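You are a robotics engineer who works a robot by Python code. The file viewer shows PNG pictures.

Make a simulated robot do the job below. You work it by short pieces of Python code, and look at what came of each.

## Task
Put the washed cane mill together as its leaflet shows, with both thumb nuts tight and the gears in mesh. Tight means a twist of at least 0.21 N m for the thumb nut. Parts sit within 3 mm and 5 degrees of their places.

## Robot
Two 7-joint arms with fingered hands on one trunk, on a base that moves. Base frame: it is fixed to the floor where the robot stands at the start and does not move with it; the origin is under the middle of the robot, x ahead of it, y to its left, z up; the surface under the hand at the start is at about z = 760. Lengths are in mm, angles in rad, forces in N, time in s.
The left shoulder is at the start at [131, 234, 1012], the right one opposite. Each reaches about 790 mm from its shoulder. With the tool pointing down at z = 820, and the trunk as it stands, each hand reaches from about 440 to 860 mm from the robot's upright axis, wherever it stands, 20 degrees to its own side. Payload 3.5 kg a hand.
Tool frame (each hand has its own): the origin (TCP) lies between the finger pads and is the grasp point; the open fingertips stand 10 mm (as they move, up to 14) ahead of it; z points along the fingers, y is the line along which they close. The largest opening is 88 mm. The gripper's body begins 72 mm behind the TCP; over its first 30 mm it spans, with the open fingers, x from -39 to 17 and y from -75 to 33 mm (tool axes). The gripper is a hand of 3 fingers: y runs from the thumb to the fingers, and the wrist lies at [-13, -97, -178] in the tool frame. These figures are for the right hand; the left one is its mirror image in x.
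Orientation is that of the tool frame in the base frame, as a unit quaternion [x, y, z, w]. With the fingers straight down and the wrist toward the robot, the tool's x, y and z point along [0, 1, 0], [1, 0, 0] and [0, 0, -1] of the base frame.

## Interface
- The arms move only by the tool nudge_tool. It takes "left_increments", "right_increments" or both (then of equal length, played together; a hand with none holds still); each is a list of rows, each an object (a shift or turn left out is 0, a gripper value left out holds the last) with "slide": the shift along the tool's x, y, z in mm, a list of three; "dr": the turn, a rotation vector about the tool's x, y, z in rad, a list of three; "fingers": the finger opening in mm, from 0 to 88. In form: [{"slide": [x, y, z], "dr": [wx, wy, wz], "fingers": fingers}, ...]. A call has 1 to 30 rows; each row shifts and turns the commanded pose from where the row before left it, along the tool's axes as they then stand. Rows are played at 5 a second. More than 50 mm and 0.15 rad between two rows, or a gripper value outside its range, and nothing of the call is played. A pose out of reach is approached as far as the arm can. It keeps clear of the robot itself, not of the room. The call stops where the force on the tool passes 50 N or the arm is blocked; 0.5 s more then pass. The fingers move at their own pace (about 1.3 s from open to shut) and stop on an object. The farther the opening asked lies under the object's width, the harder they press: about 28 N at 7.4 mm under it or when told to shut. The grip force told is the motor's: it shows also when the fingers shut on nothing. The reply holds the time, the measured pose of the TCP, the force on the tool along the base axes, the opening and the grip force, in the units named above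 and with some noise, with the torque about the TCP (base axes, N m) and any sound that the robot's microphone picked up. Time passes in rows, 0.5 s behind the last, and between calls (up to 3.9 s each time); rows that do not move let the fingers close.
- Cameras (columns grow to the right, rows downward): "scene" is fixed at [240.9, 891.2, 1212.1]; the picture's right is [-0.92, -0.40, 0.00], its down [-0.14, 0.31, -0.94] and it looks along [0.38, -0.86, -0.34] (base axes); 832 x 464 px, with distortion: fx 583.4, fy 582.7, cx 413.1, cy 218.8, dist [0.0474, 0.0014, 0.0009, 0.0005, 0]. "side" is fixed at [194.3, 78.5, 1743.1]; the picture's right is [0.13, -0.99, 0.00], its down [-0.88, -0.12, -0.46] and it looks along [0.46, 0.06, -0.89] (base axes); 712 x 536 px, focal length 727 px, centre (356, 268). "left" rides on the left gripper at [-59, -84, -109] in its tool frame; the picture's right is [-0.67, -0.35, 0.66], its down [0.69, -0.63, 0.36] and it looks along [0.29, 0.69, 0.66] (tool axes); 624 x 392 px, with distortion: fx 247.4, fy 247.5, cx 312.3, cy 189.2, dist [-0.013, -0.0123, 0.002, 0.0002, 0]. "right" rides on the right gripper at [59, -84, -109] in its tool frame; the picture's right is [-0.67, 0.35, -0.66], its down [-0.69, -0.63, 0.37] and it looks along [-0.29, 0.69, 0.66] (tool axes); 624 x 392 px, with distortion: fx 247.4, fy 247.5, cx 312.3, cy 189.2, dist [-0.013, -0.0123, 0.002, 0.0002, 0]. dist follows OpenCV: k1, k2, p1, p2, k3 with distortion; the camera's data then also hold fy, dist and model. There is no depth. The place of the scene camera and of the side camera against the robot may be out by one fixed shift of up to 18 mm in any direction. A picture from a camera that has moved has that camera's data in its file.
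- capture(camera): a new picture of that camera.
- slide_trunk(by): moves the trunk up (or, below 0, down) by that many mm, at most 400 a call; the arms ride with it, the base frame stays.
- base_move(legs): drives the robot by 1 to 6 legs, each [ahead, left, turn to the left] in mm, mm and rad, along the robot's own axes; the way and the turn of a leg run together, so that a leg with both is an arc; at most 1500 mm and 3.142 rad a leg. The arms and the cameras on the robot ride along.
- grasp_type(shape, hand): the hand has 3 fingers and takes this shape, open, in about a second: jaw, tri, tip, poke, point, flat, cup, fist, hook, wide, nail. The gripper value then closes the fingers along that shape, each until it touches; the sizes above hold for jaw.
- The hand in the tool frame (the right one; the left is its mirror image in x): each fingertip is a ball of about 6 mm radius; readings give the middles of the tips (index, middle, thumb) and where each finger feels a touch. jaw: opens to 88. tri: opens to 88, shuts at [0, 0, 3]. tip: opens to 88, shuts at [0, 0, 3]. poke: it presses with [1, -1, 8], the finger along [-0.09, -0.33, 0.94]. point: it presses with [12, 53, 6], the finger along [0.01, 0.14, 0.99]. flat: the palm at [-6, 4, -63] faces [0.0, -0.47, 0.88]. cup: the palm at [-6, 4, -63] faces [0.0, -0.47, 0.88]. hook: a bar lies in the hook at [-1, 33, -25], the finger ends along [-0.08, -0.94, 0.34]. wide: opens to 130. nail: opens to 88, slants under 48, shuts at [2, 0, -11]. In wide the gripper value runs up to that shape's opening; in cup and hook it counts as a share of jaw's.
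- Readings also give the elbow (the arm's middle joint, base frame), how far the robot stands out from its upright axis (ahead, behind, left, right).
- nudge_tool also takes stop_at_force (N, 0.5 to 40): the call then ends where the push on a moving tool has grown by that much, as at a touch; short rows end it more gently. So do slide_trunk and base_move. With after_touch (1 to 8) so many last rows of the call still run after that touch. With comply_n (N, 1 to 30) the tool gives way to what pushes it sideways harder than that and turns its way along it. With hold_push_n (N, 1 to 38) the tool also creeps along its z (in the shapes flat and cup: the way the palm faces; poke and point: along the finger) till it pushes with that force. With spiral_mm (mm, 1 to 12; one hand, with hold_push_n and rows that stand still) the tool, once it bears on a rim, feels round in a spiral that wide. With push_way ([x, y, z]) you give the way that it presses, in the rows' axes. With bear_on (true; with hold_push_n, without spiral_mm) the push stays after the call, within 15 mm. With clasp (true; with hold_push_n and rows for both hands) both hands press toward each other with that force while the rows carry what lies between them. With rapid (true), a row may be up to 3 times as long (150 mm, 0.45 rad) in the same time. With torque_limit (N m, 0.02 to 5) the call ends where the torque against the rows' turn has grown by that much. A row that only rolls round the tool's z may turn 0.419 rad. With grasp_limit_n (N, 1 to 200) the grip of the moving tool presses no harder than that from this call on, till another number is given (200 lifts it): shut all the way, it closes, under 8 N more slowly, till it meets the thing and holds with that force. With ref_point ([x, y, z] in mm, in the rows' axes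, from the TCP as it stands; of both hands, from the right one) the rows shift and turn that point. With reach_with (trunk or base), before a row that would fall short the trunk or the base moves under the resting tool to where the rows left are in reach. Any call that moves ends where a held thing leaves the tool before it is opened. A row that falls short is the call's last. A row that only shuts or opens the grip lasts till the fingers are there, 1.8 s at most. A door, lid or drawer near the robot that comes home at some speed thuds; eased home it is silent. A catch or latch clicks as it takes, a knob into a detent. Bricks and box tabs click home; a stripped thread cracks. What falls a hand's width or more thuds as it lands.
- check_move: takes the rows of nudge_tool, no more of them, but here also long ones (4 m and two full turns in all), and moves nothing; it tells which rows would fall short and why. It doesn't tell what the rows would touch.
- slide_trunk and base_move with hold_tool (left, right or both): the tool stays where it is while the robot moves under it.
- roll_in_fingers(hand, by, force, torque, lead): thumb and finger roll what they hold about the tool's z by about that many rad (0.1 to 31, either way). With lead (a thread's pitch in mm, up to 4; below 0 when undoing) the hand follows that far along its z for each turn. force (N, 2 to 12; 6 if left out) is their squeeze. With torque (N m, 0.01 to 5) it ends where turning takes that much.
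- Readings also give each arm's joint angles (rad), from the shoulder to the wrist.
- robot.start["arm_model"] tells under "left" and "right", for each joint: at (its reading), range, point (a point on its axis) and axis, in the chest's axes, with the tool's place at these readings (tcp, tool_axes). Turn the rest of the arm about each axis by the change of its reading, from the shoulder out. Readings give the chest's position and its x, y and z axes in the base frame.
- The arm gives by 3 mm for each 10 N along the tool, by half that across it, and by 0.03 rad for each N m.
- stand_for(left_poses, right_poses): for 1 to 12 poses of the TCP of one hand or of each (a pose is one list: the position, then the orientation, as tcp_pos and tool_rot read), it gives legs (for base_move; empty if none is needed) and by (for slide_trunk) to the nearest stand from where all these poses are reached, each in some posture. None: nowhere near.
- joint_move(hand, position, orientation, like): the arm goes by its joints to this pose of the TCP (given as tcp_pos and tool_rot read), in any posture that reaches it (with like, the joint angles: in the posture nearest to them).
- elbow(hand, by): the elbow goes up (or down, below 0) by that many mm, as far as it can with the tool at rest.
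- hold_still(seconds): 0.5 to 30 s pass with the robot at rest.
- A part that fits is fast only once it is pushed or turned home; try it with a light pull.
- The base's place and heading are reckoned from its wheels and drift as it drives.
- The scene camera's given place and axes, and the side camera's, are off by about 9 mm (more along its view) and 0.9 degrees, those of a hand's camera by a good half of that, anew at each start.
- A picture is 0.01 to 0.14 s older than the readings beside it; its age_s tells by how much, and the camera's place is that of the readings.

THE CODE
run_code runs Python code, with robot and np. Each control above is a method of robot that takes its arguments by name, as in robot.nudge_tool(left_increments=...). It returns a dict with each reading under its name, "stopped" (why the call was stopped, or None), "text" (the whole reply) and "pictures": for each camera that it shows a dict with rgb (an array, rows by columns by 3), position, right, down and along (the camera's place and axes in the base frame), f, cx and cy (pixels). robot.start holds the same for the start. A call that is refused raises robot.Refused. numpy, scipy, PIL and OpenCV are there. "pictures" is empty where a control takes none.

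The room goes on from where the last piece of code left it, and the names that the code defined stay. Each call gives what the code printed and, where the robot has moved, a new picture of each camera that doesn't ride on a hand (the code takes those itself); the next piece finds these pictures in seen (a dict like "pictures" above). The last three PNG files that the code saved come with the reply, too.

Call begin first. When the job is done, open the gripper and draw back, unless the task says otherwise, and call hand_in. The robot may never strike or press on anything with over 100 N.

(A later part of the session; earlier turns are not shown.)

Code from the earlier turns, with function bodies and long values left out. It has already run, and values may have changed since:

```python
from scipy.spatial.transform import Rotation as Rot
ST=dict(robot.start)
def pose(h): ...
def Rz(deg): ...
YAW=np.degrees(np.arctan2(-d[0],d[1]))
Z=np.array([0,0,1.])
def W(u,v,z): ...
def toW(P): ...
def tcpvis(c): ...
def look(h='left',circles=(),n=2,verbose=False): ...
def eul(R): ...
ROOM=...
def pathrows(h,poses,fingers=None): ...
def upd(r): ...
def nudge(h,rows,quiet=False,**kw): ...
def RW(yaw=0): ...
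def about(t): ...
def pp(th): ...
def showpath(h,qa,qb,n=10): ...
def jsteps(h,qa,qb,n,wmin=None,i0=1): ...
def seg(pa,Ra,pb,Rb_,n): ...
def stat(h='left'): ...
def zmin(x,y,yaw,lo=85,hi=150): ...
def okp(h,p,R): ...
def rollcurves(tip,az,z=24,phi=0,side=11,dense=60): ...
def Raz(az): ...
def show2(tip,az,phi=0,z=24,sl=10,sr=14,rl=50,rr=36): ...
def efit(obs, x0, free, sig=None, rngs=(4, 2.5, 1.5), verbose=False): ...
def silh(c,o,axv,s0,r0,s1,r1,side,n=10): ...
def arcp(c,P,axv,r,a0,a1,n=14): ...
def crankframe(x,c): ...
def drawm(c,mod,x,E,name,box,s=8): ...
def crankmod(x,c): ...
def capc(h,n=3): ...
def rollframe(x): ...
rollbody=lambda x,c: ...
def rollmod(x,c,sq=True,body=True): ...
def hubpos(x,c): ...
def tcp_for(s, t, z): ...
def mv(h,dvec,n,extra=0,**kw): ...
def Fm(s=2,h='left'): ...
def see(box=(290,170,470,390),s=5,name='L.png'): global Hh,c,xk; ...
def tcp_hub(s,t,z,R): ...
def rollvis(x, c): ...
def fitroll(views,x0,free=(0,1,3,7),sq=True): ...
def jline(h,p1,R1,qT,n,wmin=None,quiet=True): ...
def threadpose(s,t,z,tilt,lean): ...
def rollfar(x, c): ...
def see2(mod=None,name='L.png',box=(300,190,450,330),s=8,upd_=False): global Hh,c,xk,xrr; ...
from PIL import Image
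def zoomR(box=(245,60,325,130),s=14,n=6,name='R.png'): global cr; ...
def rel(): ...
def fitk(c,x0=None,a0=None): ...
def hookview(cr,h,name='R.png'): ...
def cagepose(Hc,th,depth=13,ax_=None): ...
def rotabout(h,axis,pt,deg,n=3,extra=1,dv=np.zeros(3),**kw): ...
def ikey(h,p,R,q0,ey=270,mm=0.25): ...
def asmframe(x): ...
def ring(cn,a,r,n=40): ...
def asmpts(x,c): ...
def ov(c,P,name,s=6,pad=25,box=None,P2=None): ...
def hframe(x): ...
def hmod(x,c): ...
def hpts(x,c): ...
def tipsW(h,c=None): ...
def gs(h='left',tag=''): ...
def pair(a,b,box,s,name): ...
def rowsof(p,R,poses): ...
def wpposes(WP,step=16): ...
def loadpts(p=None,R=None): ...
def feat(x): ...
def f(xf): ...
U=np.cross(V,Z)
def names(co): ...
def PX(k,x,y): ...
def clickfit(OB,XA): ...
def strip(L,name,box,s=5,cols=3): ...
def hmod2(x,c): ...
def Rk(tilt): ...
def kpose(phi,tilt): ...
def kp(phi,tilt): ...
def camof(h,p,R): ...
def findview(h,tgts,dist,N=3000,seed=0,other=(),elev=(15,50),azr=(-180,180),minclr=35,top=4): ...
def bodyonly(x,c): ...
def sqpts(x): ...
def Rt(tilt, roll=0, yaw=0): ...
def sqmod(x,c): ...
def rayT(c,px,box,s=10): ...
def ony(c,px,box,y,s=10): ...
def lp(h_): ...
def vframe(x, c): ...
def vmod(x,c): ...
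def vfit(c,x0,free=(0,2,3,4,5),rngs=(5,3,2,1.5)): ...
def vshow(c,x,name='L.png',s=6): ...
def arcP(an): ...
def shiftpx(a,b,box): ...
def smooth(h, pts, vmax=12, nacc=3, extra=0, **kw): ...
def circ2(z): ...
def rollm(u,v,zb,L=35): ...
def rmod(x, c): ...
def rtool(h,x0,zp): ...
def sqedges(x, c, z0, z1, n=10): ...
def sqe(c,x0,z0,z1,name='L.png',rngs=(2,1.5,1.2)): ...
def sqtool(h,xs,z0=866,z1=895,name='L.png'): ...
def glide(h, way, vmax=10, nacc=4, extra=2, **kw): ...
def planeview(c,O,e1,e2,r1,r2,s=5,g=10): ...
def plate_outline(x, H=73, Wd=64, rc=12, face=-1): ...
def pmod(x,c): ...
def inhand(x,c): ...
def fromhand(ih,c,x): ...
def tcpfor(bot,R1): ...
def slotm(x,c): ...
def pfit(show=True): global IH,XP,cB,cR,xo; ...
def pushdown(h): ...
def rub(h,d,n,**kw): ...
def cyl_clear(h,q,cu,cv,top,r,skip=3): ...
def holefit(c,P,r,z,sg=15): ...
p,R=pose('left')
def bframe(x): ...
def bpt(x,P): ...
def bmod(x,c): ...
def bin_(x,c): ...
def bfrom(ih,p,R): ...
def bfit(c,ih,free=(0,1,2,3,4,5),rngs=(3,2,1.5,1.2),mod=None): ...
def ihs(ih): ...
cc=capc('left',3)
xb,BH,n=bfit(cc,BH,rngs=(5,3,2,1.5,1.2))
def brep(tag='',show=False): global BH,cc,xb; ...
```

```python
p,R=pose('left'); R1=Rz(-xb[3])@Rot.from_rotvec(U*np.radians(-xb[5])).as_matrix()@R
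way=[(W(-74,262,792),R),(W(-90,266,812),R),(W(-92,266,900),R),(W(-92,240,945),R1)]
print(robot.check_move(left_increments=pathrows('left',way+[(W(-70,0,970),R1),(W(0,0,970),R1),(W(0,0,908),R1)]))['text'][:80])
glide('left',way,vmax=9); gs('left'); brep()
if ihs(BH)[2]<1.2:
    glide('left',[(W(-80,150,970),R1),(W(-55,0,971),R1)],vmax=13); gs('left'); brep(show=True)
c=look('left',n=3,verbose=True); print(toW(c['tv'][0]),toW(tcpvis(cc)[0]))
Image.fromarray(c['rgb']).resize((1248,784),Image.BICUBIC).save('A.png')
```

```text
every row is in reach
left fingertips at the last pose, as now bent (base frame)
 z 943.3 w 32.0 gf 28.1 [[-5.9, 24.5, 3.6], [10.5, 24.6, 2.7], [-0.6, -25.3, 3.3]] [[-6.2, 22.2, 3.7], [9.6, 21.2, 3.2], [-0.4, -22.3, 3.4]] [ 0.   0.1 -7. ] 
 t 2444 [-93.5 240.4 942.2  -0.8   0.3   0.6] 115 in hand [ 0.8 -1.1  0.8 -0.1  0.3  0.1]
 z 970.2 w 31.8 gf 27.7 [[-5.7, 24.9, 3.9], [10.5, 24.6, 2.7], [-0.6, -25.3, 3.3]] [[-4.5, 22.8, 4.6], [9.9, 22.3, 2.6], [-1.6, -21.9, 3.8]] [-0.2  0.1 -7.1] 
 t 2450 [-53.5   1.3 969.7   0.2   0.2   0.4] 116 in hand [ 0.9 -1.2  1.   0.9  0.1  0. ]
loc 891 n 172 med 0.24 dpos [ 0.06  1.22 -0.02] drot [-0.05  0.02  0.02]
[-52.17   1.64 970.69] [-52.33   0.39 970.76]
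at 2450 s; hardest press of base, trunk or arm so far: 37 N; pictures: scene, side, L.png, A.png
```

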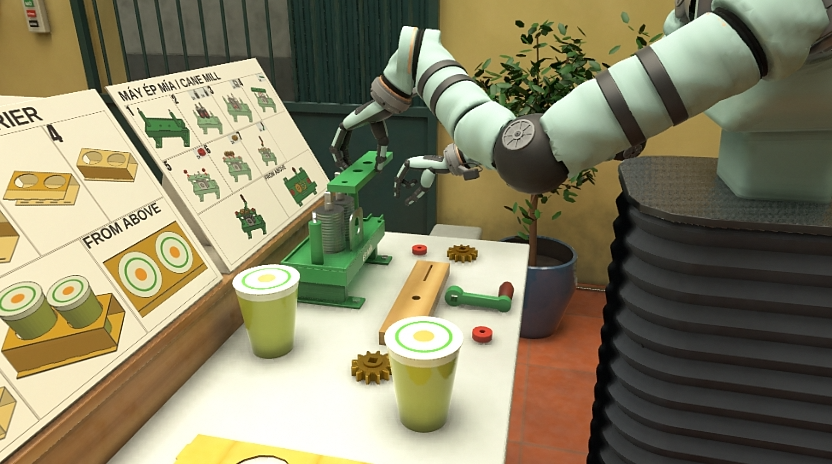

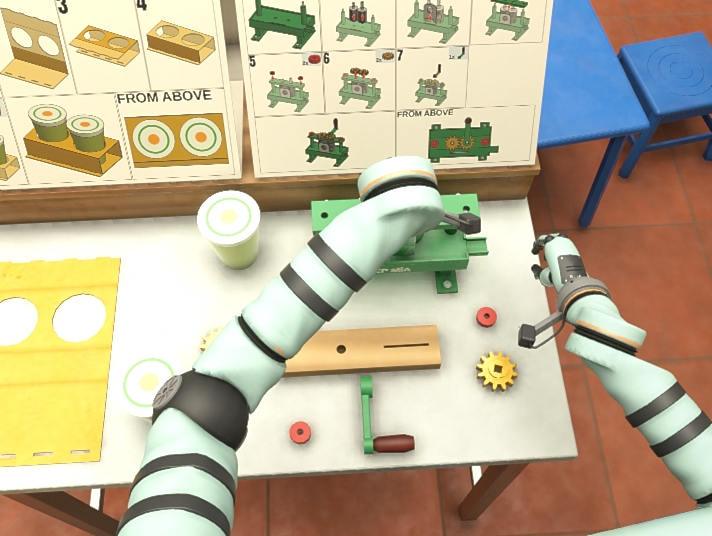

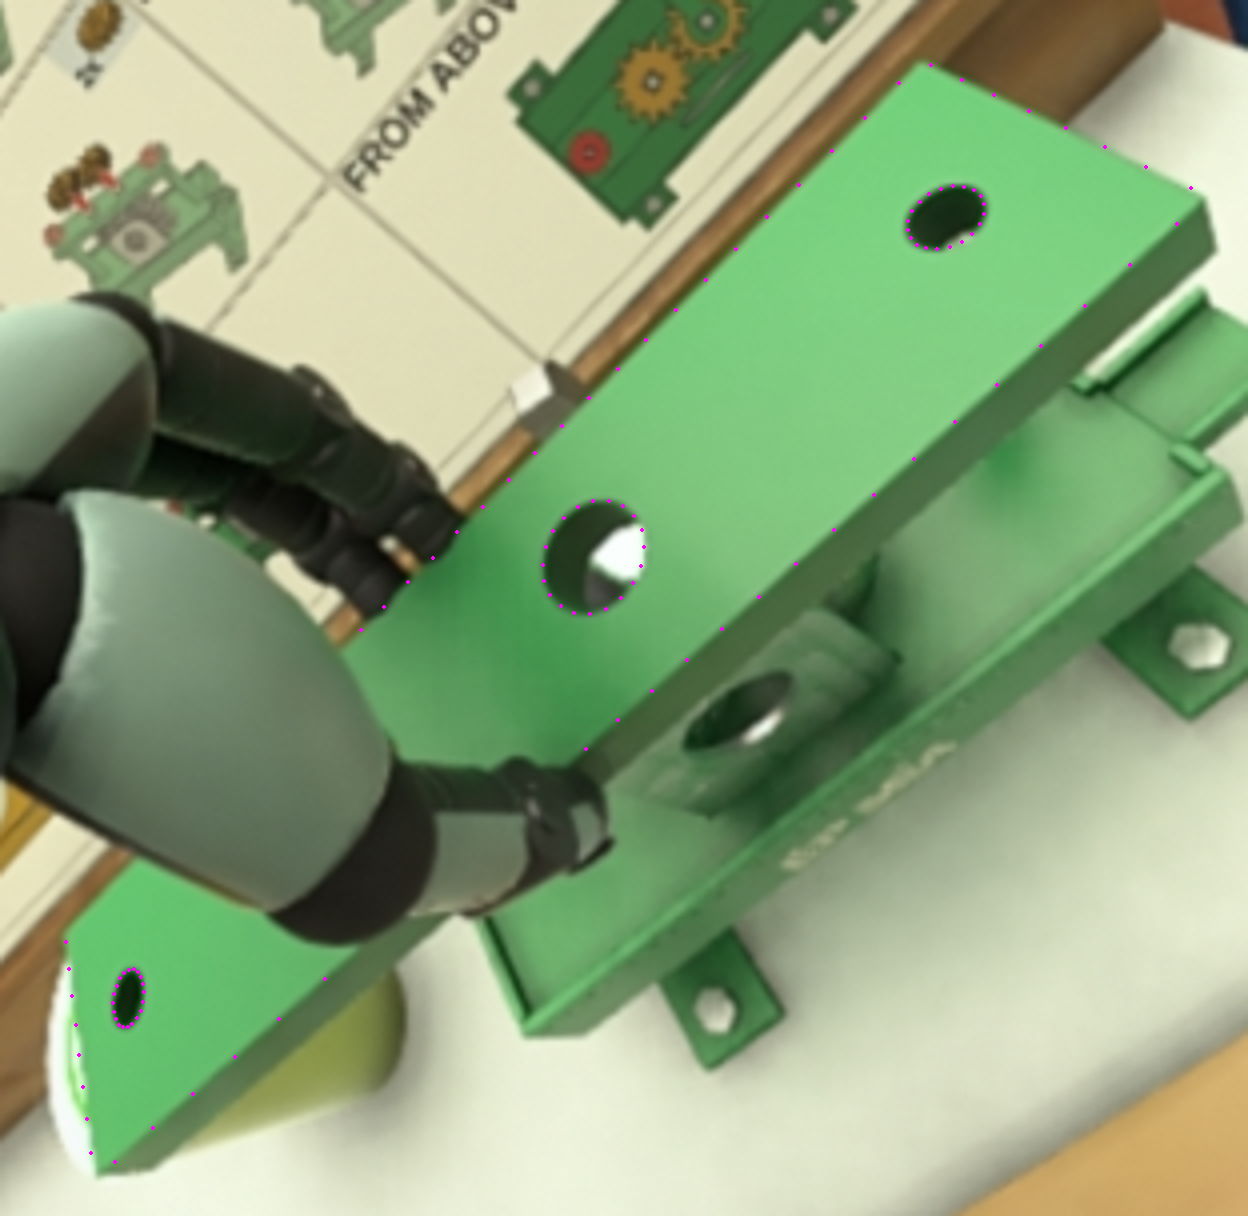

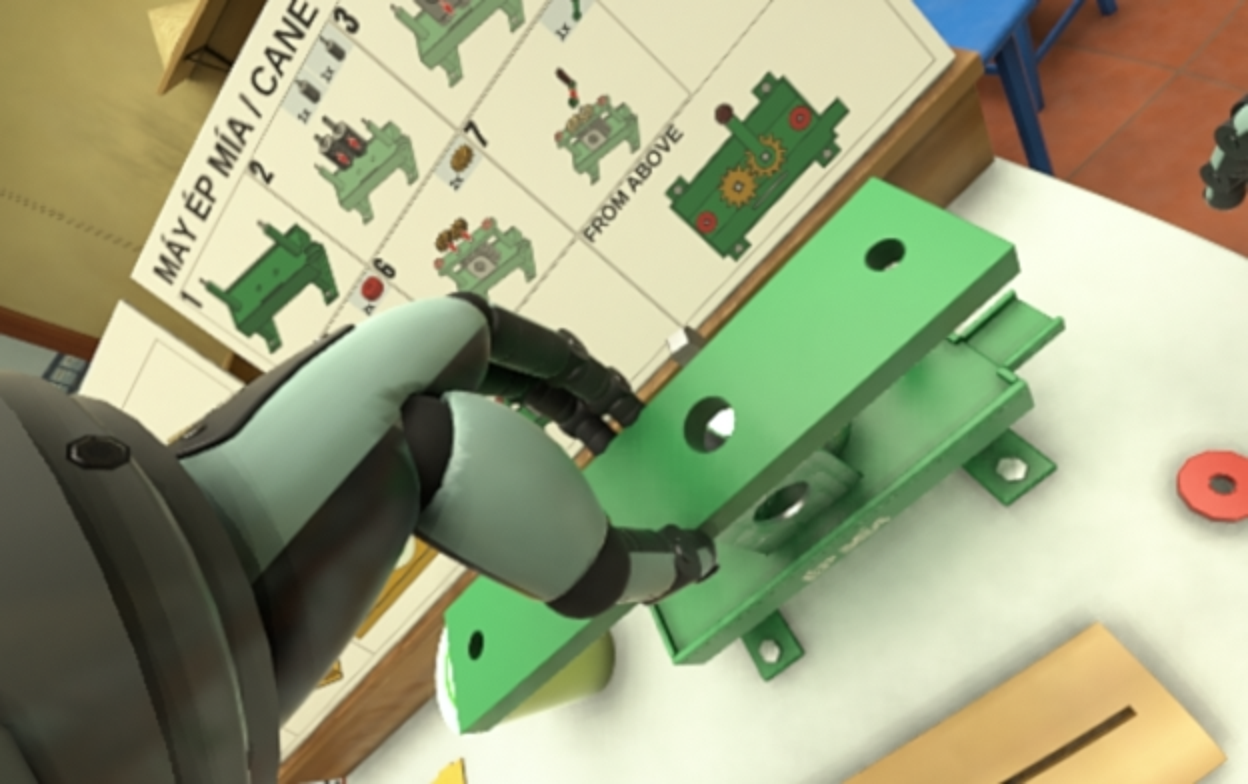

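```python
def brepL(tag='',show=False):
    global xb,BH,cc
    cc=look('left',n=2); xb,BH,n=bfit(cc,BH); print(tag,'t %.0f'%ST['time_s'],xb.round(1),n,'in hand',ihs(BH),'F',ST.get('left_mean force'))
    if show: ov(cc,np.vstack([m[0] for m in bmod(xb,cc)]),'L.png',5,pad=15)
def bgo(u,v,z,vmax=6,yaw=0,**kw):
    p,R=pose('left'); O,Rm=bframe(xb); Q=Rz(YAW+yaw)@Rm.T
    if np.degrees(Rot.from_matrix(Q).magnitude())<0.35: Q=np.eye(3)
    return glide('left',[(W(u,v,z)+Q@(p-O),Q@R)],vmax=vmax,nacc=2,**kw)
brepL()
bgo(0,-0.3,965); brepL('over')
if abs(xb[0])>0.8 or abs(xb[1]+0.3)>0.8: bgo(0,-0.3,963); brepL('over2')
cR=capc('right',2); Image.fromarray(cR['rgb']).crop((0,0,320,240)).resize((1280,960),Image.BICUBIC).save('R.png')
for z in (958,954,950,946):
    bgo(0,-0.3,z,vmax=3); brepL(str(z),show=True)
    F=np.array(ST['left_mean force'])
    if ST['stopped'] or F[2]>-5.8 or np.linalg.norm(F[:2])>1.5 or abs(xb[5])>2: break
```

```text
t 2450 [-53.4   2.6 969.7   0.2   0.3   0.4] 116 in hand [ 0.9 -1.2  1.1  0.9  0.1  0. ] F [-0.25, 0.09, -7.09]
over t 2453 [ -0.7   1.1 965.9  -1.1   0.3  -0.5] 116 in hand [ 1.5 -1.2  1.3 -0.4  0.4 -0.2] F [0.32, 0.15, -7.04]
over2 t 2454 [  0.1  -1.1 963.3   1.3  -0.2   0.8] 118 in hand [ 0.6 -1.3  1.3  1.   0.2  0.6] F [0.15, 0.3, -7.0]
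958 t 2455 [  0.7  -0.4 957.8   0.5  -0.4  -0.1] 116 in hand [ 0.6 -1.3  1.3  1.1 -0.   0.4] F [-0.37, 0.28, -6.84]
954 t 2457 [ -0.7  -0.5 954.1  -1.1   0.6  -0. ] 116 in hand [ 1.  -1.3  1.3 -0.1  0.2  0.5] F [0.22, 0.05, -7.21]
950 t 2458 [  0.3  -0.2 949.5  -0.4  -0.2   0.2] 116 in hand [ 1.1 -1.2  1.3 -0.2  0.2  0.5] F [0.12, -0.31, -6.7]
946 t 2459 [  0.9  -0.3 945.7   0.7  -0.4  -0.3] 117 in hand [ 1.  -1.2  1.4  0.4  0.1  0.4] F [0.12, 0.02, -7.29]
at 2459 s; hardest press of base, trunk or arm so far: 37 N; pictures: scene, side, R.png, L.png
```

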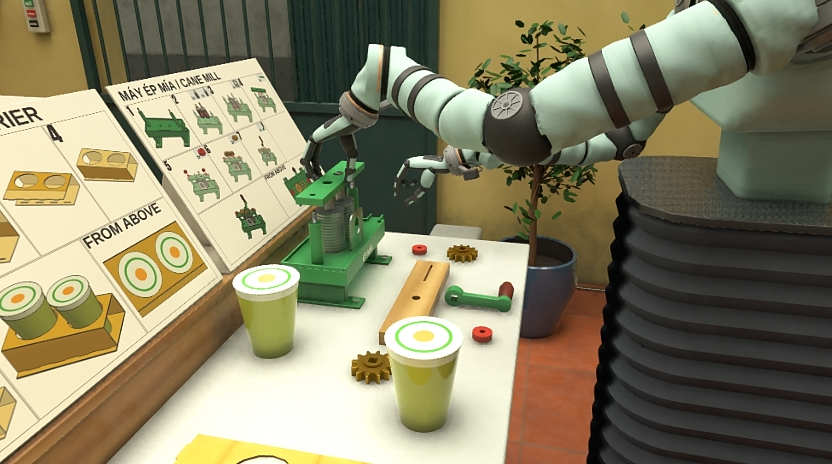

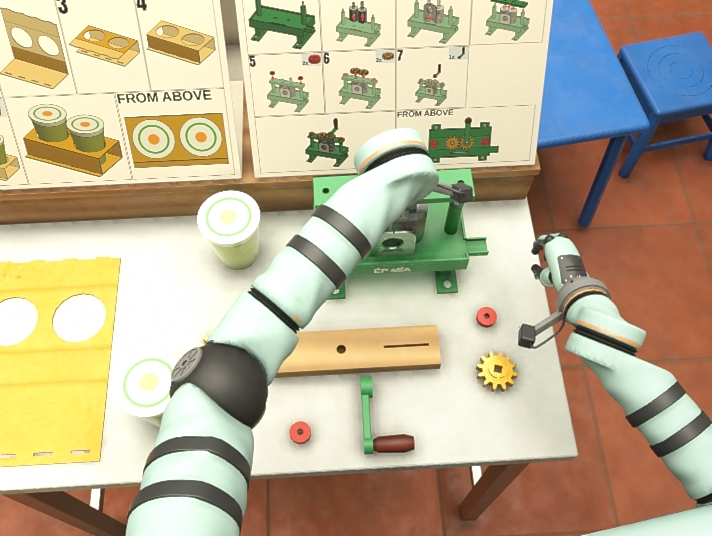

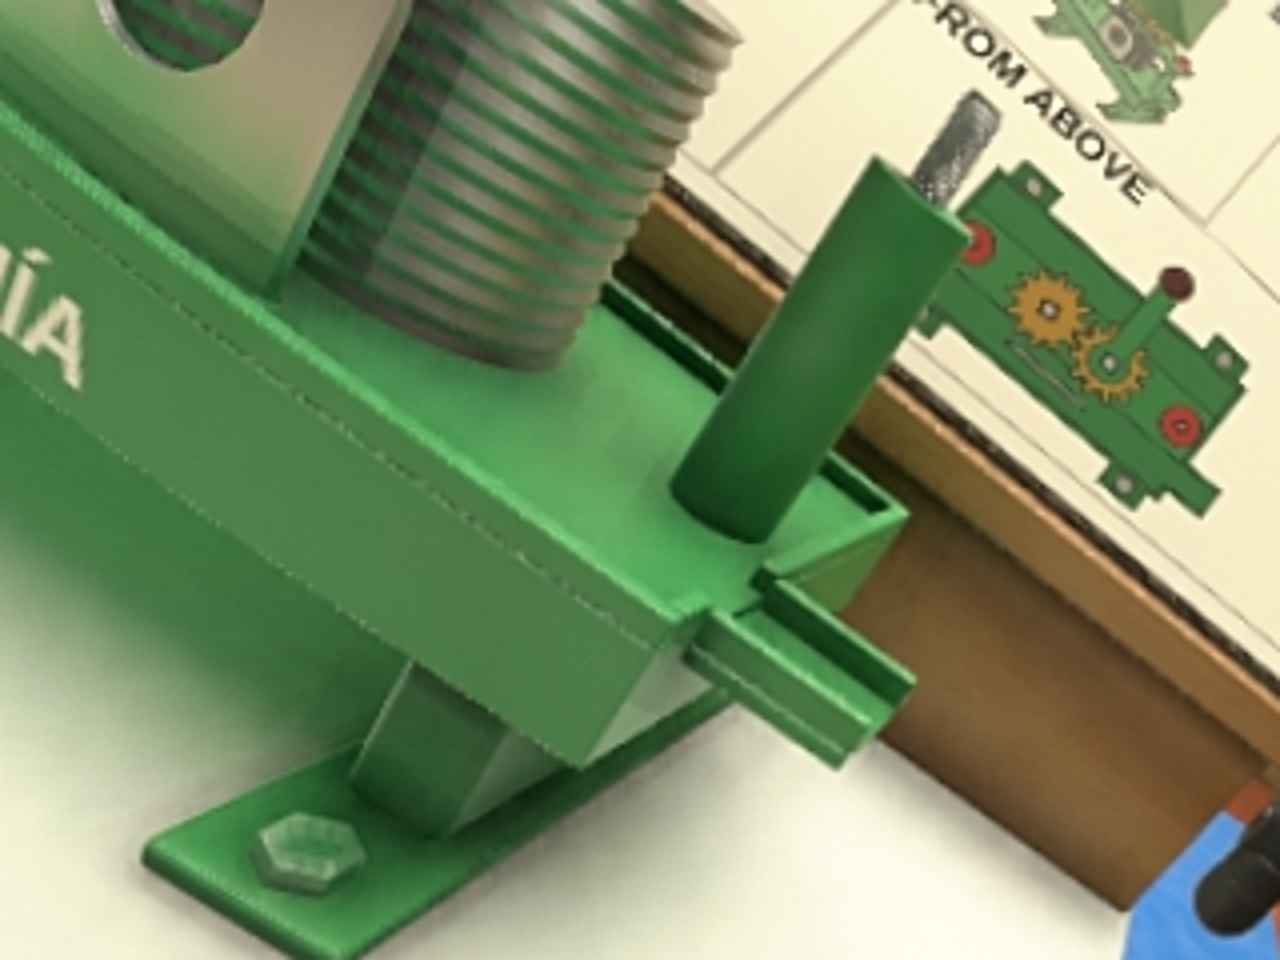

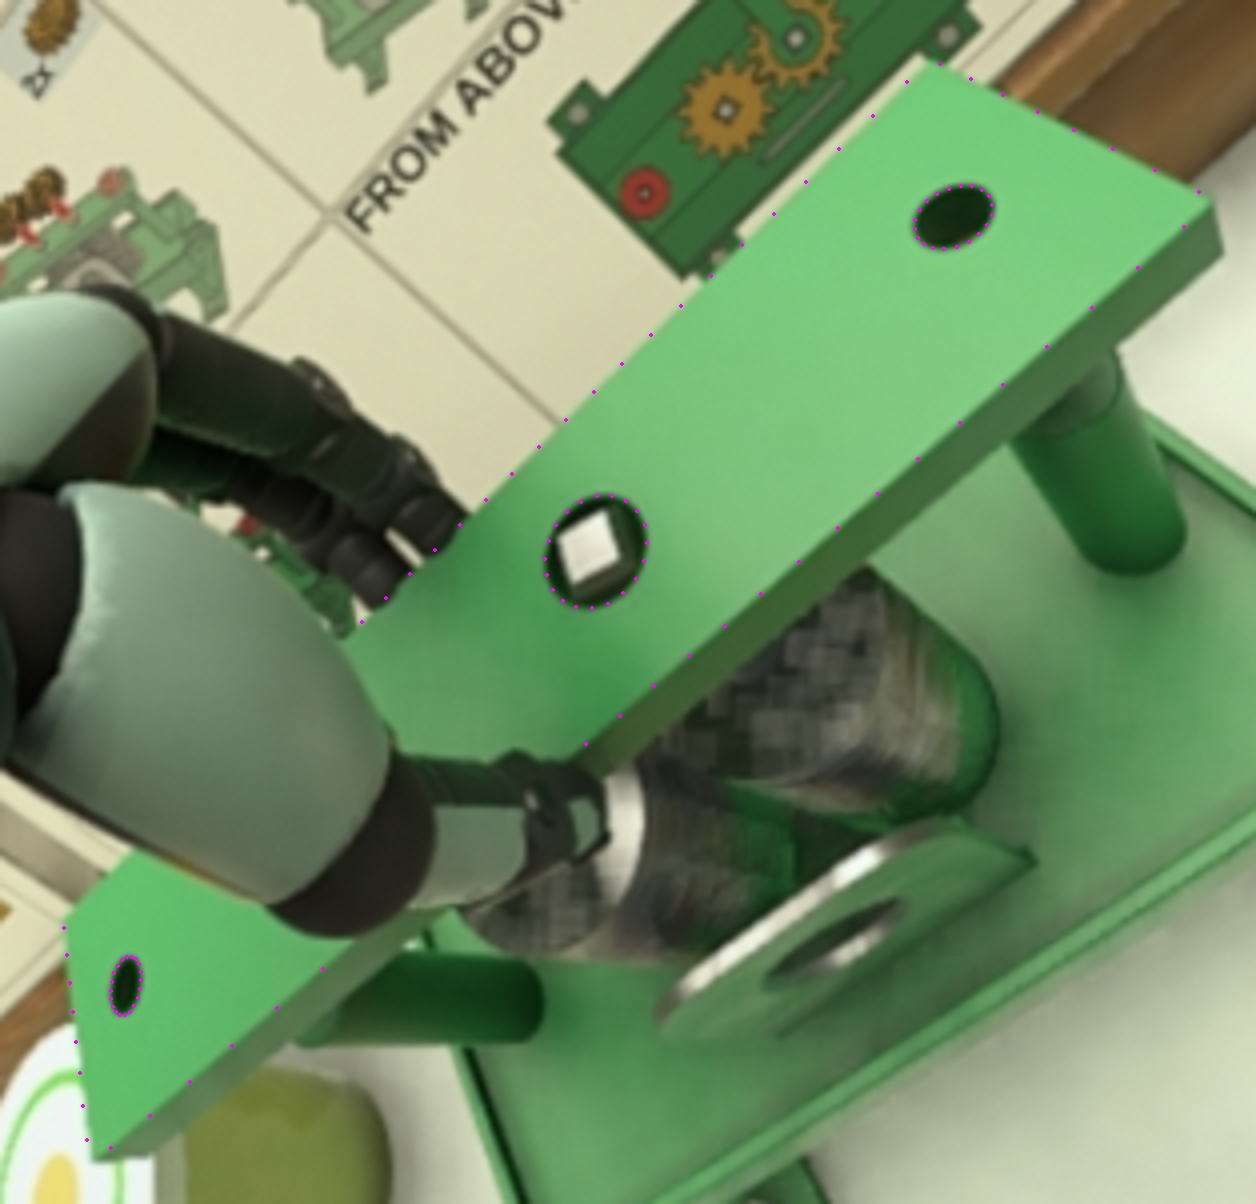

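```python
def bgo(u,v,z,vmax=6,yaw=0,gain=0.6,**kw):
    p,R=pose('left'); O,Rm=bframe(xb); Q=Rot.from_rotvec(gain*Rot.from_matrix(Rz(YAW+yaw)@Rm.T).as_rotvec()).as_matrix()
    if np.degrees(Rot.from_matrix(Q).magnitude())<0.25: Q=np.eye(3)
    T=W(xb[0]+gain*(u-xb[0]),xb[1]+gain*(v-xb[1]),z)
    return glide('left',[(T+Q@(p-O),Q@R)],vmax=vmax,nacc=1,**kw)
for z in (941,937,933,930.5,928,925,922):
    bgo(0,-0.3,z,vmax=3); brepL(str(z),show=True)
    F=np.array(ST['left_mean force'])
    if ST['stopped'] or F[2]>-5.8 or np.linalg.norm(F[:2])>1.8 or abs(xb[5])>1.5: break
gs('left')
cR=capc('right',2); Image.fromarray(cR['rgb']).crop((120,0,320,140)).resize((1200,840),Image.BICUBIC).save('R.png')
```

```text
941 t 2460 [ -0.6  -0.5 941.2   0.2   0.   -0.2] 111 in hand [ 1.  -1.2  1.3  0.4 -0.1  0.5] F [0.18, -0.1, -7.28]
937 t 2461 [ -0.5  -0.1 937.1   0.2   0.5  -0.3] 110 in hand [ 0.9 -1.3  1.3  0.4  0.4  0.5] F [-0.43, 0.36, -6.73]
933 t 2462 [ -1.2   0.1 932.8   0.2   0.    0.5] 108 in hand [ 0.9 -1.2  1.4  0.4  0.2  0.6] F [0.42, 0.04, -7.2]
930.5 t 2463 [  1.   -0.7 930.5   0.2   0.   -0.1] 109 in hand [ 1.  -1.3  1.3  0.4  0.2  0.5] F [-0.32, -0.21, -6.55]
928 t 2464 [  0.2  -0.  927.9   0.4  -1.6  -0. ] 109 in hand [ 1.  -1.   1.4  0.5 -1.5  0.5] F [-0.43, 0.18, -7.15]
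925 t 2465 [ -0.1   0.  924.9   0.1   0.2   0. ] 106 in hand [ 0.9 -1.2  1.4  0.7 -0.2  0.6] F [0.23, 0.21, -6.93]
922 t 2466 [  0.5  -0.3 922.8   0.3   0.4   1.4] 107 in hand [ 0.9 -1.2  1.3  0.9 -0.   2. ] F [-0.1, -0.28, -6.75]
 z 923.5 w 32.3 gf 28.3 [[-5.7, 24.9, 3.9], [9.1, 24.7, 3.5], [-1.2, -25.6, 2.1]] [[-4.9, 22.2, 3.5], [8.7, 23.1, 3.3], [-0.8, -22.3, 1.9]] [-0.1 -0.3 -6.8]
at 2466 s; hardest press of base, trunk or arm so far: 37 N; pictures: scene, side, L.png, R.png
```

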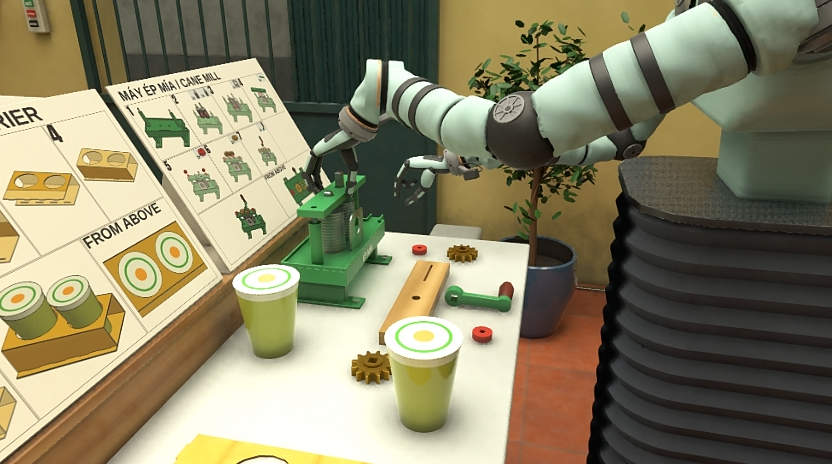

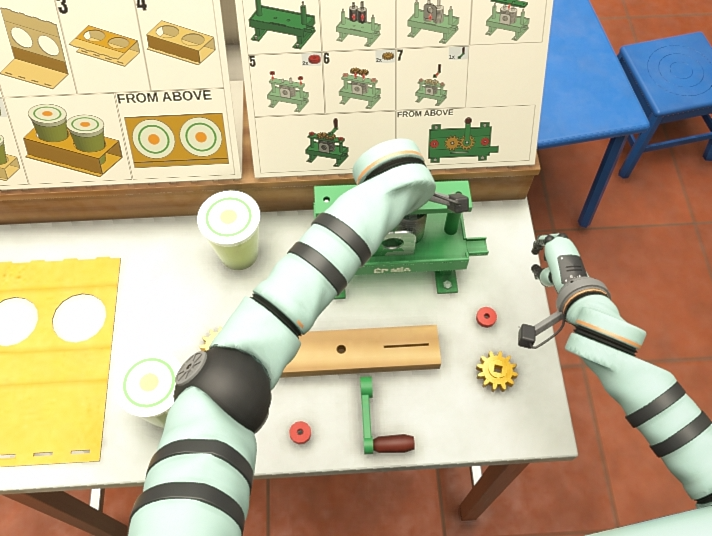

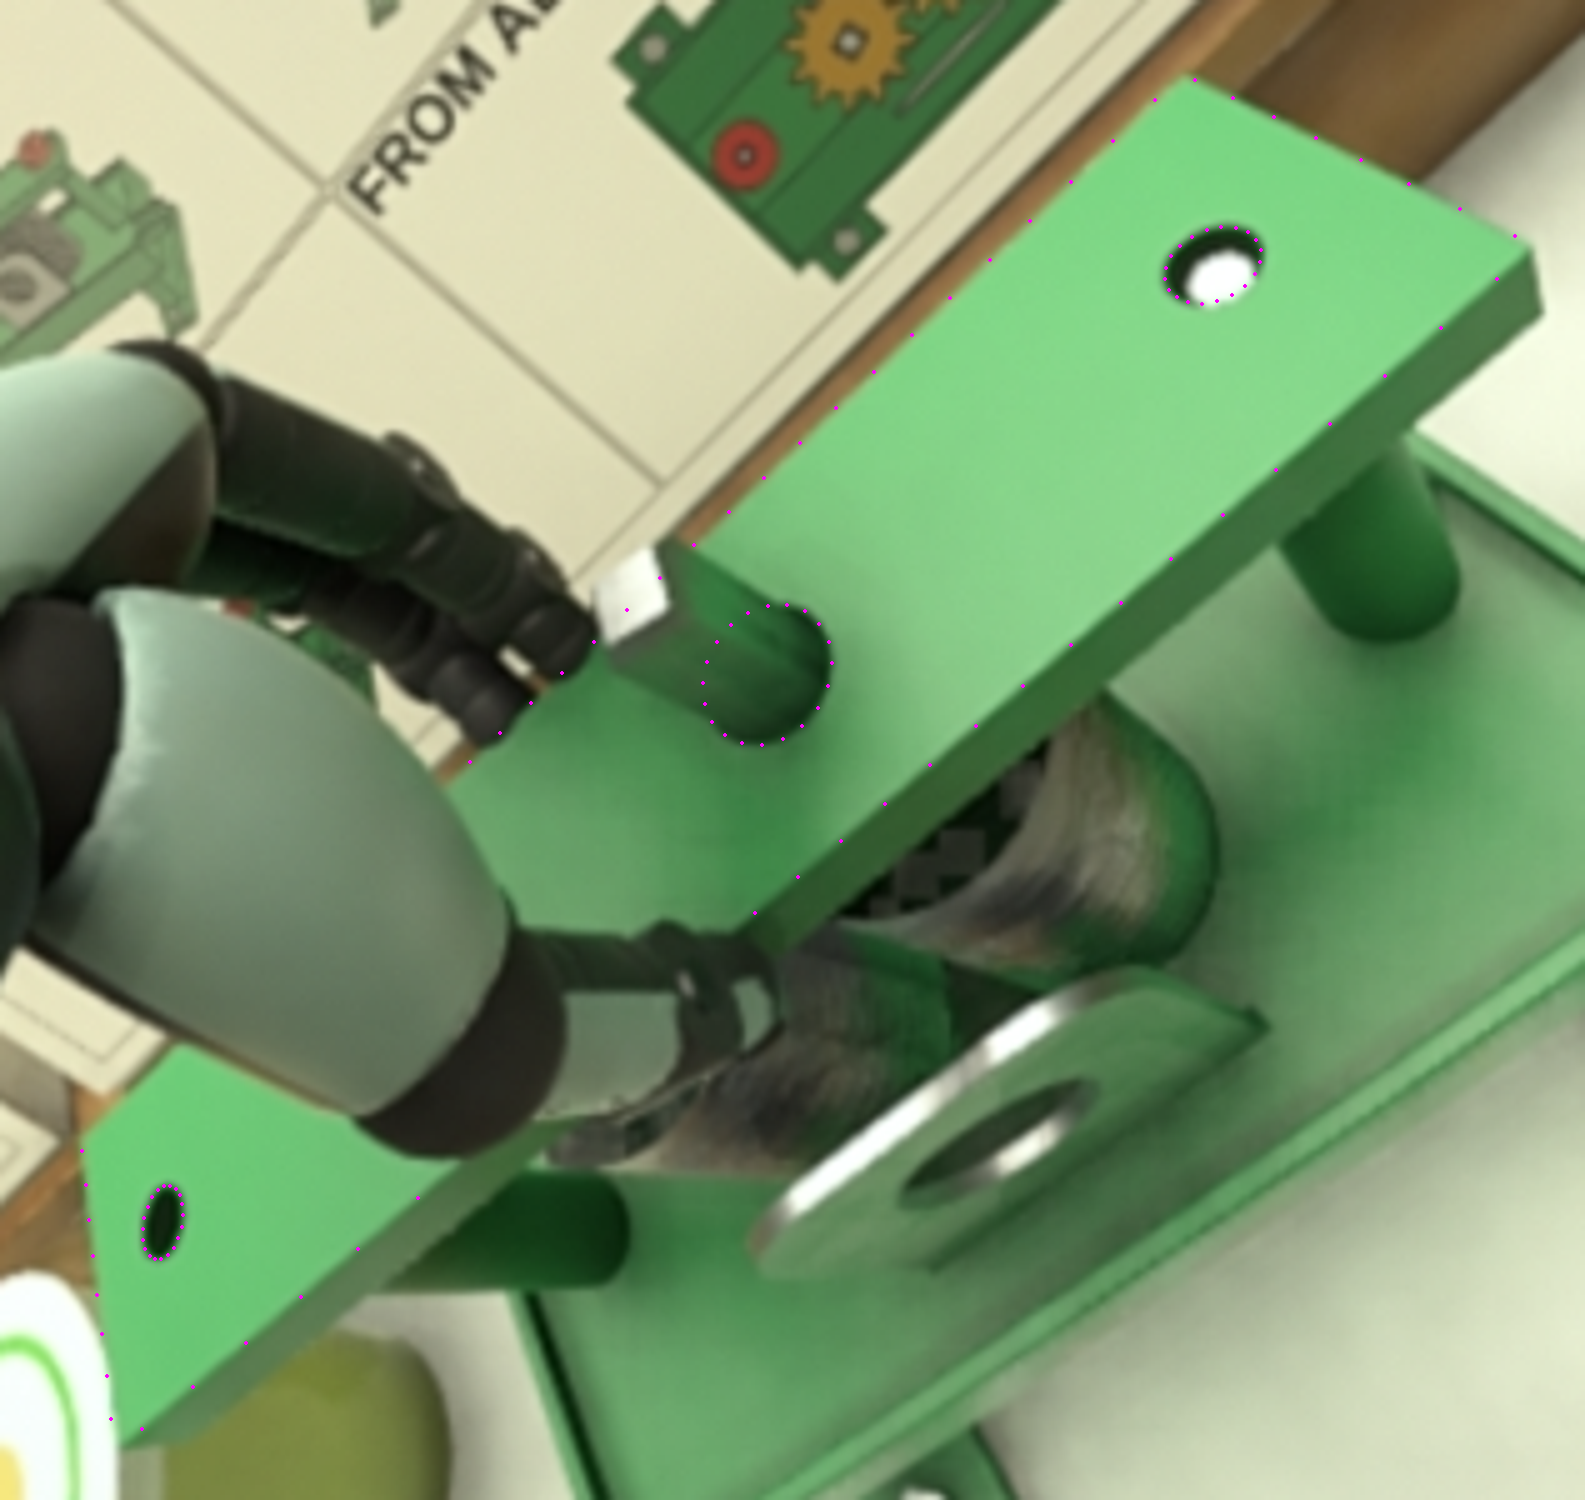

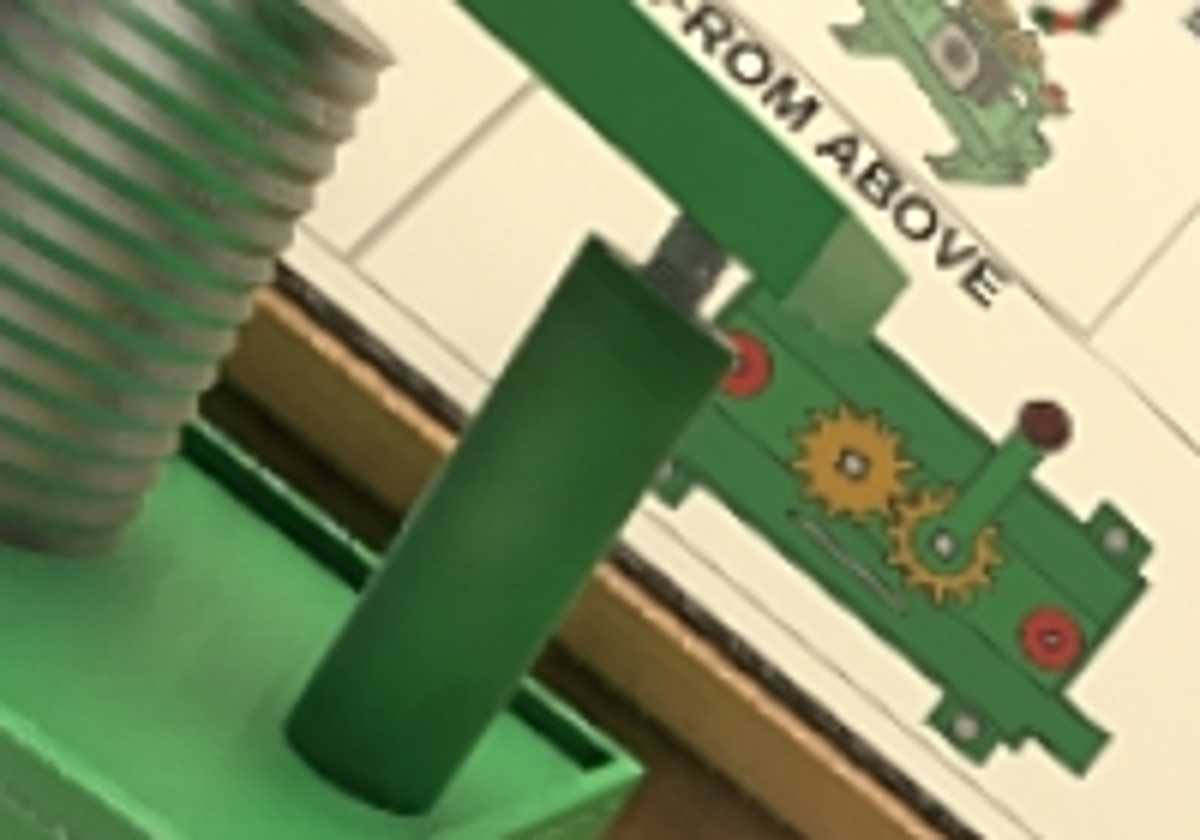

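```python
for k in range(8):
    mv('left',-2*Z,2,extra=2); brepL(str(k),show=True)
    F=np.array(ST['left_mean force'])
    if ST['stopped'] or F[2]>-1 or np.linalg.norm(F[:2])>2.5 or abs(xb[5])>2.8: break
gs('left')
cS=capc('scene',5); Image.fromarray(cS['rgb']).crop((280,140,400,260)).resize((1080,1080),Image.BICUBIC).save('S.png')
```

```text
0 t 2467 [ -0.   -0.2 920.9   0.4   0.6   0.2] 107 in hand [ 0.9 -1.2  1.4  1.1  0.1  0.8] F [-0.14, 0.09, -6.97]
1 t 2468 [  0.2  -0.3 918.    0.4   0.8   0.5] 93 in hand [ 1.  -1.2  1.4  1.   0.3  1.1] F [-0.17, 0.83, -7.33]
2 t 2469 [ -0.1  -0.3 917.    0.3   0.7   0.7] 102 in hand [ 1.2 -1.3  1.3  0.9  0.2  1.3] F [-0.41, 0.77, -6.8]
3 t 2470 [  0.3  -0.1 914.2   0.2   0.6   0.5] 96 in hand [ 1.2 -1.3  1.4  0.8  0.1  1.1] F [-1.84, -0.18, -6.95]
4 t 2471 [  0.4   0.1 912.3   0.2   0.4   0. ] 95 in hand [ 1.1 -1.3  1.5  0.8 -0.1  0.7] F [-1.56, 0.02, -5.41]
5 t 2472 [  0.1  -0.1 912.4   0.2   0.1   0.1] 94 in hand [ 1.4 -1.2  1.1  0.6 -0.3  0.7] F [0.91, 0.41, -1.74]
6 t 2472 [  0.   -0.2 912.4   0.2   0.1   0.1] 98 in hand [ 1.3 -1.2  0.9  0.7 -0.3  0.7] F [0.27, 0.64, 0.94]
 z 913.5 w 32.0 gf 28.3 [[-5.7, 24.9, 3.9], [9.1, 24.7, 3.5], [0.0, -25.6, 1.8]] [[-5.2, 21.6, 3.8], [8.1, 22.2, 3.3], [0.0, -22.8, 2.7]] [0.3 0.6 0.9]
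at 2473 s; hardest press of base, trunk or arm so far: 37 N; pictures: scene, side, L.png, S.png
```

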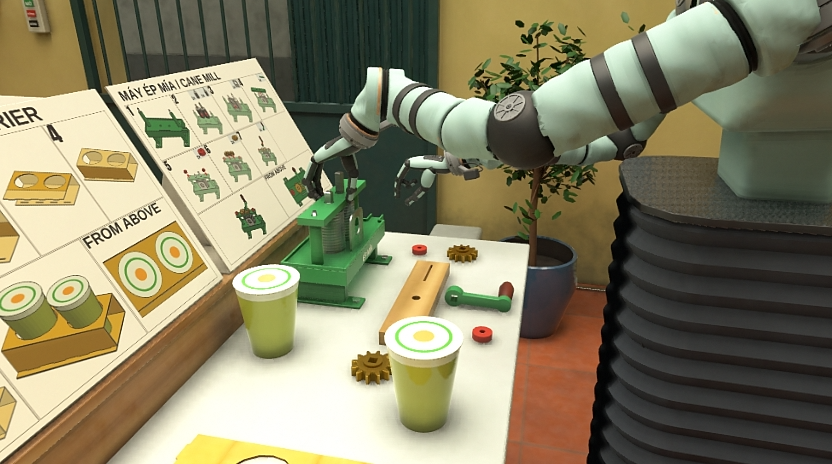

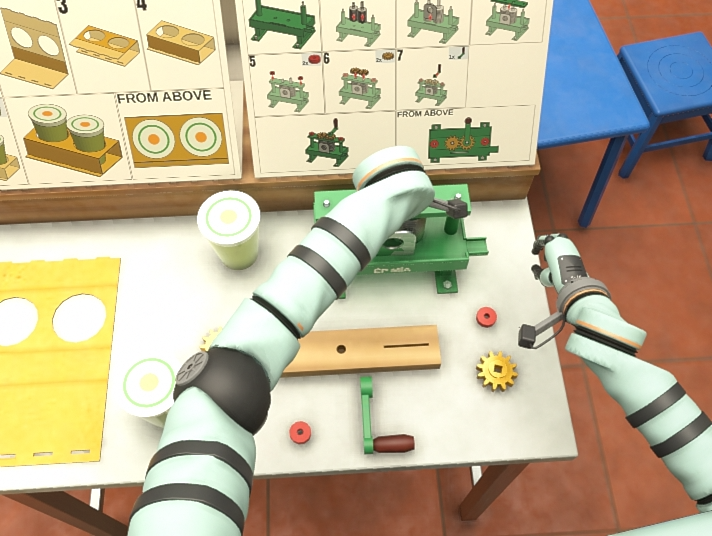

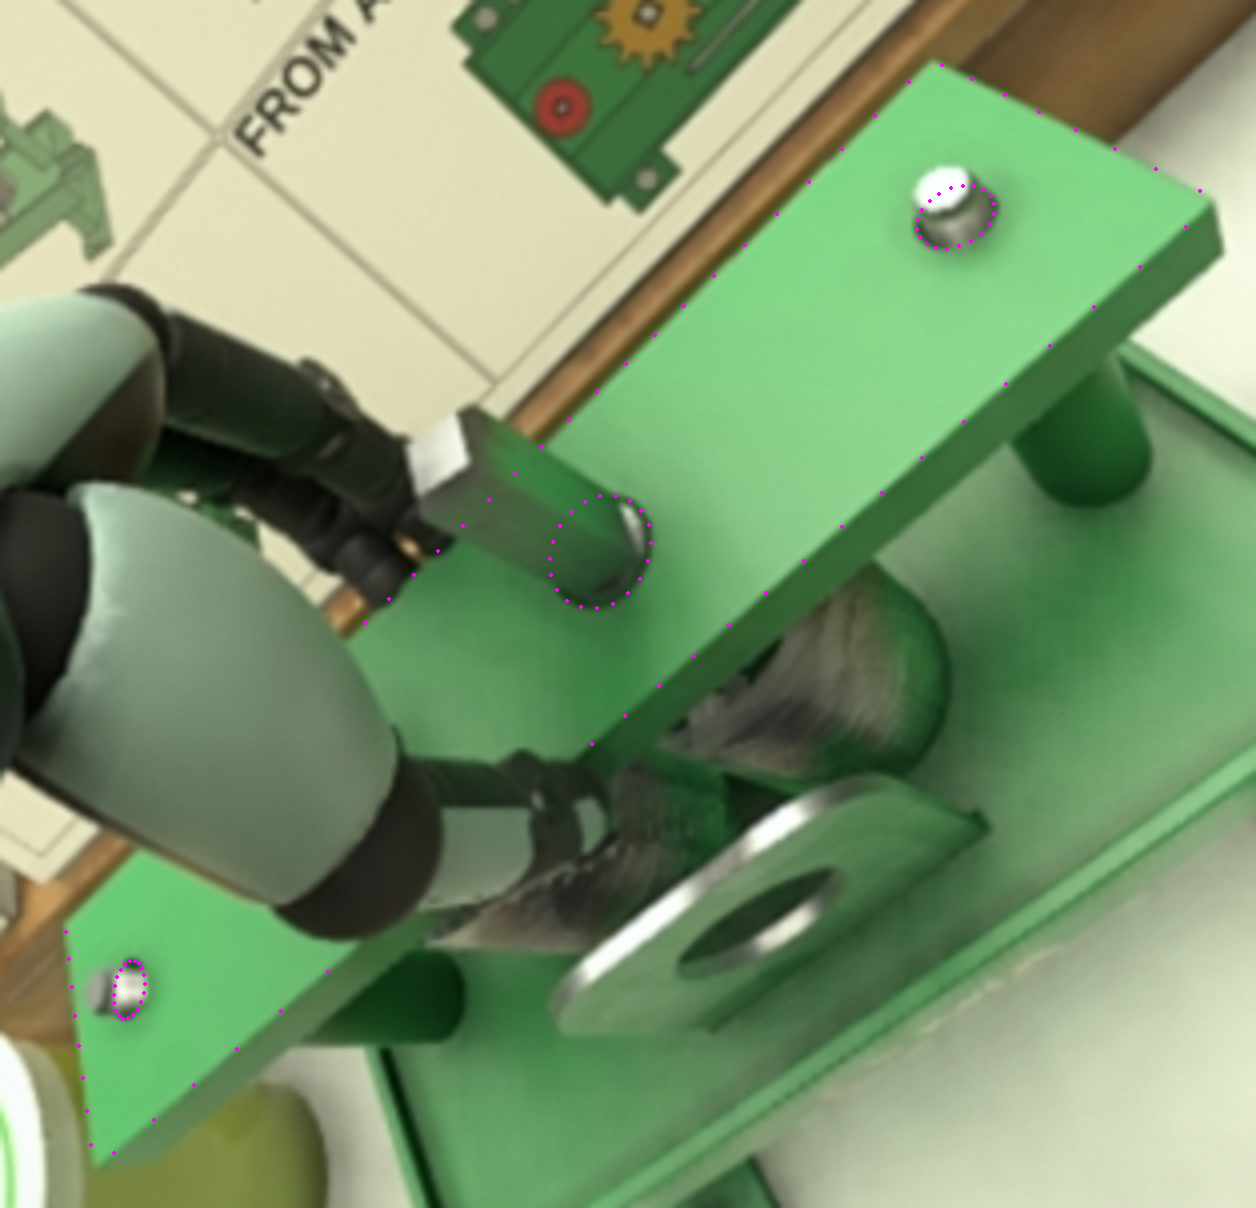

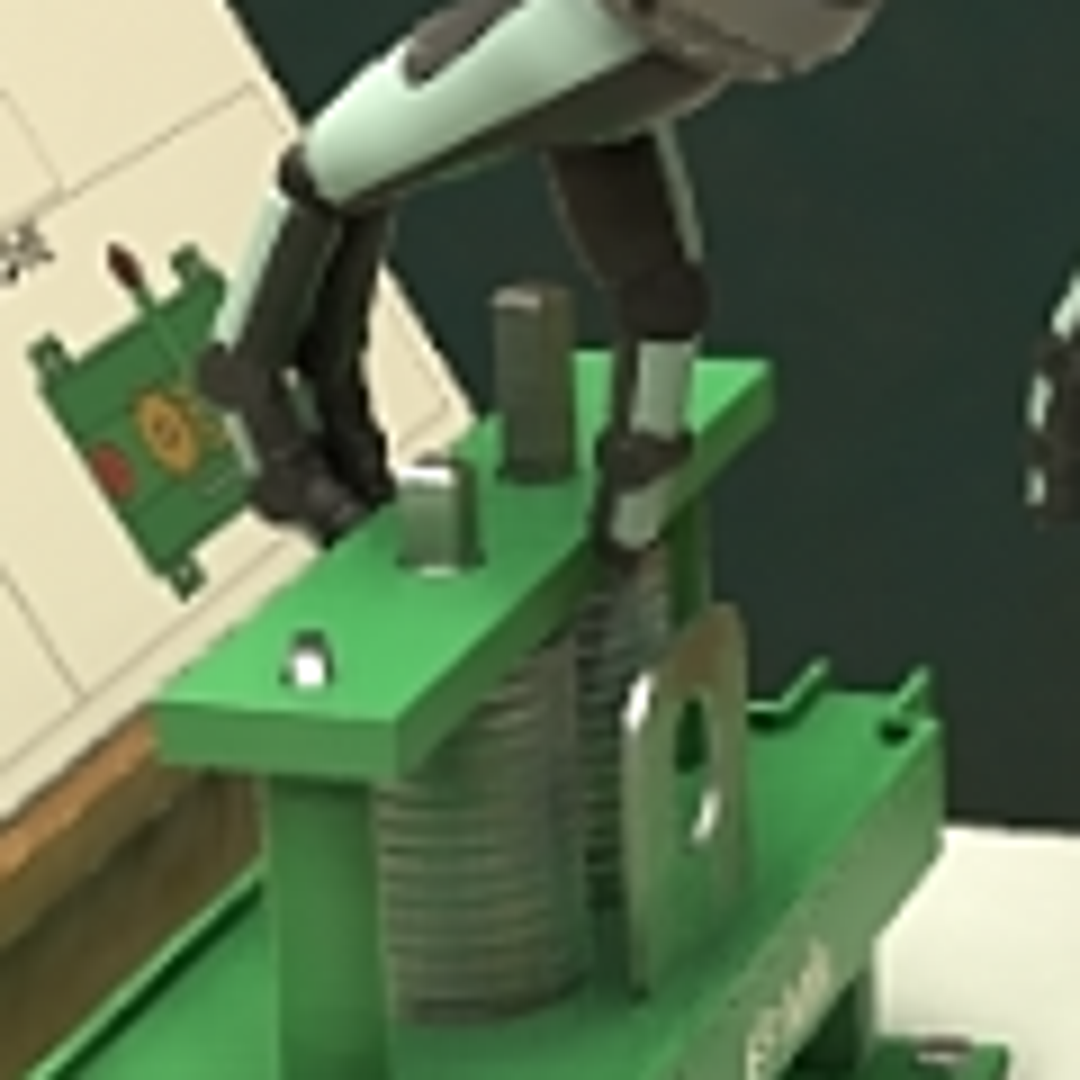

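```python
nudge('left',[{'fingers':54},{},{},{}],quiet=True); gs('left','open')
mv('left',55*Z,4,extra=2,stop_at_force=4); gs('left','up')
cR=capc('right',4); Image.fromarray(cR['rgb']).crop((170,0,290,100)).resize((1200,1000),Image.BICUBIC).save('R.png')
cc=look('left',n=4); x,E=efit([(cc,bmod)],xb,[0,1,2,3,4,5],sig=[3]*6,rngs=(2,1.5,1.2)); print(x.round(1)); ov(cc,np.vstack([m[0] for m in bmod(x,cc)]),'L.png',6,pad=25)
ROOM['bridge']=((-22,-106,900),(22,106,913))
```

```text
open z 913.6 w 55.4 gf 0.1 [[-5.0, 32.9, 3.2], [9.9, 32.0, 4.0], [0.1, -34.1, 3.3]] None [-0.1 -0.3 -1. ] 
up z 963.7 w 55.5 gf 0.1 [[-5.0, 32.9, 3.2], [9.9, 32.0, 4.0], [0.1, -34.1, 3.3]] None [-0.2 -0.1 -0.2] 
[ -0.4   0.1 912.3  -0.4   0.1   0.1]
at 2478 s; hardest press of base, trunk or arm so far: 37 N; pictures: scene, side, R.png, L.png
```

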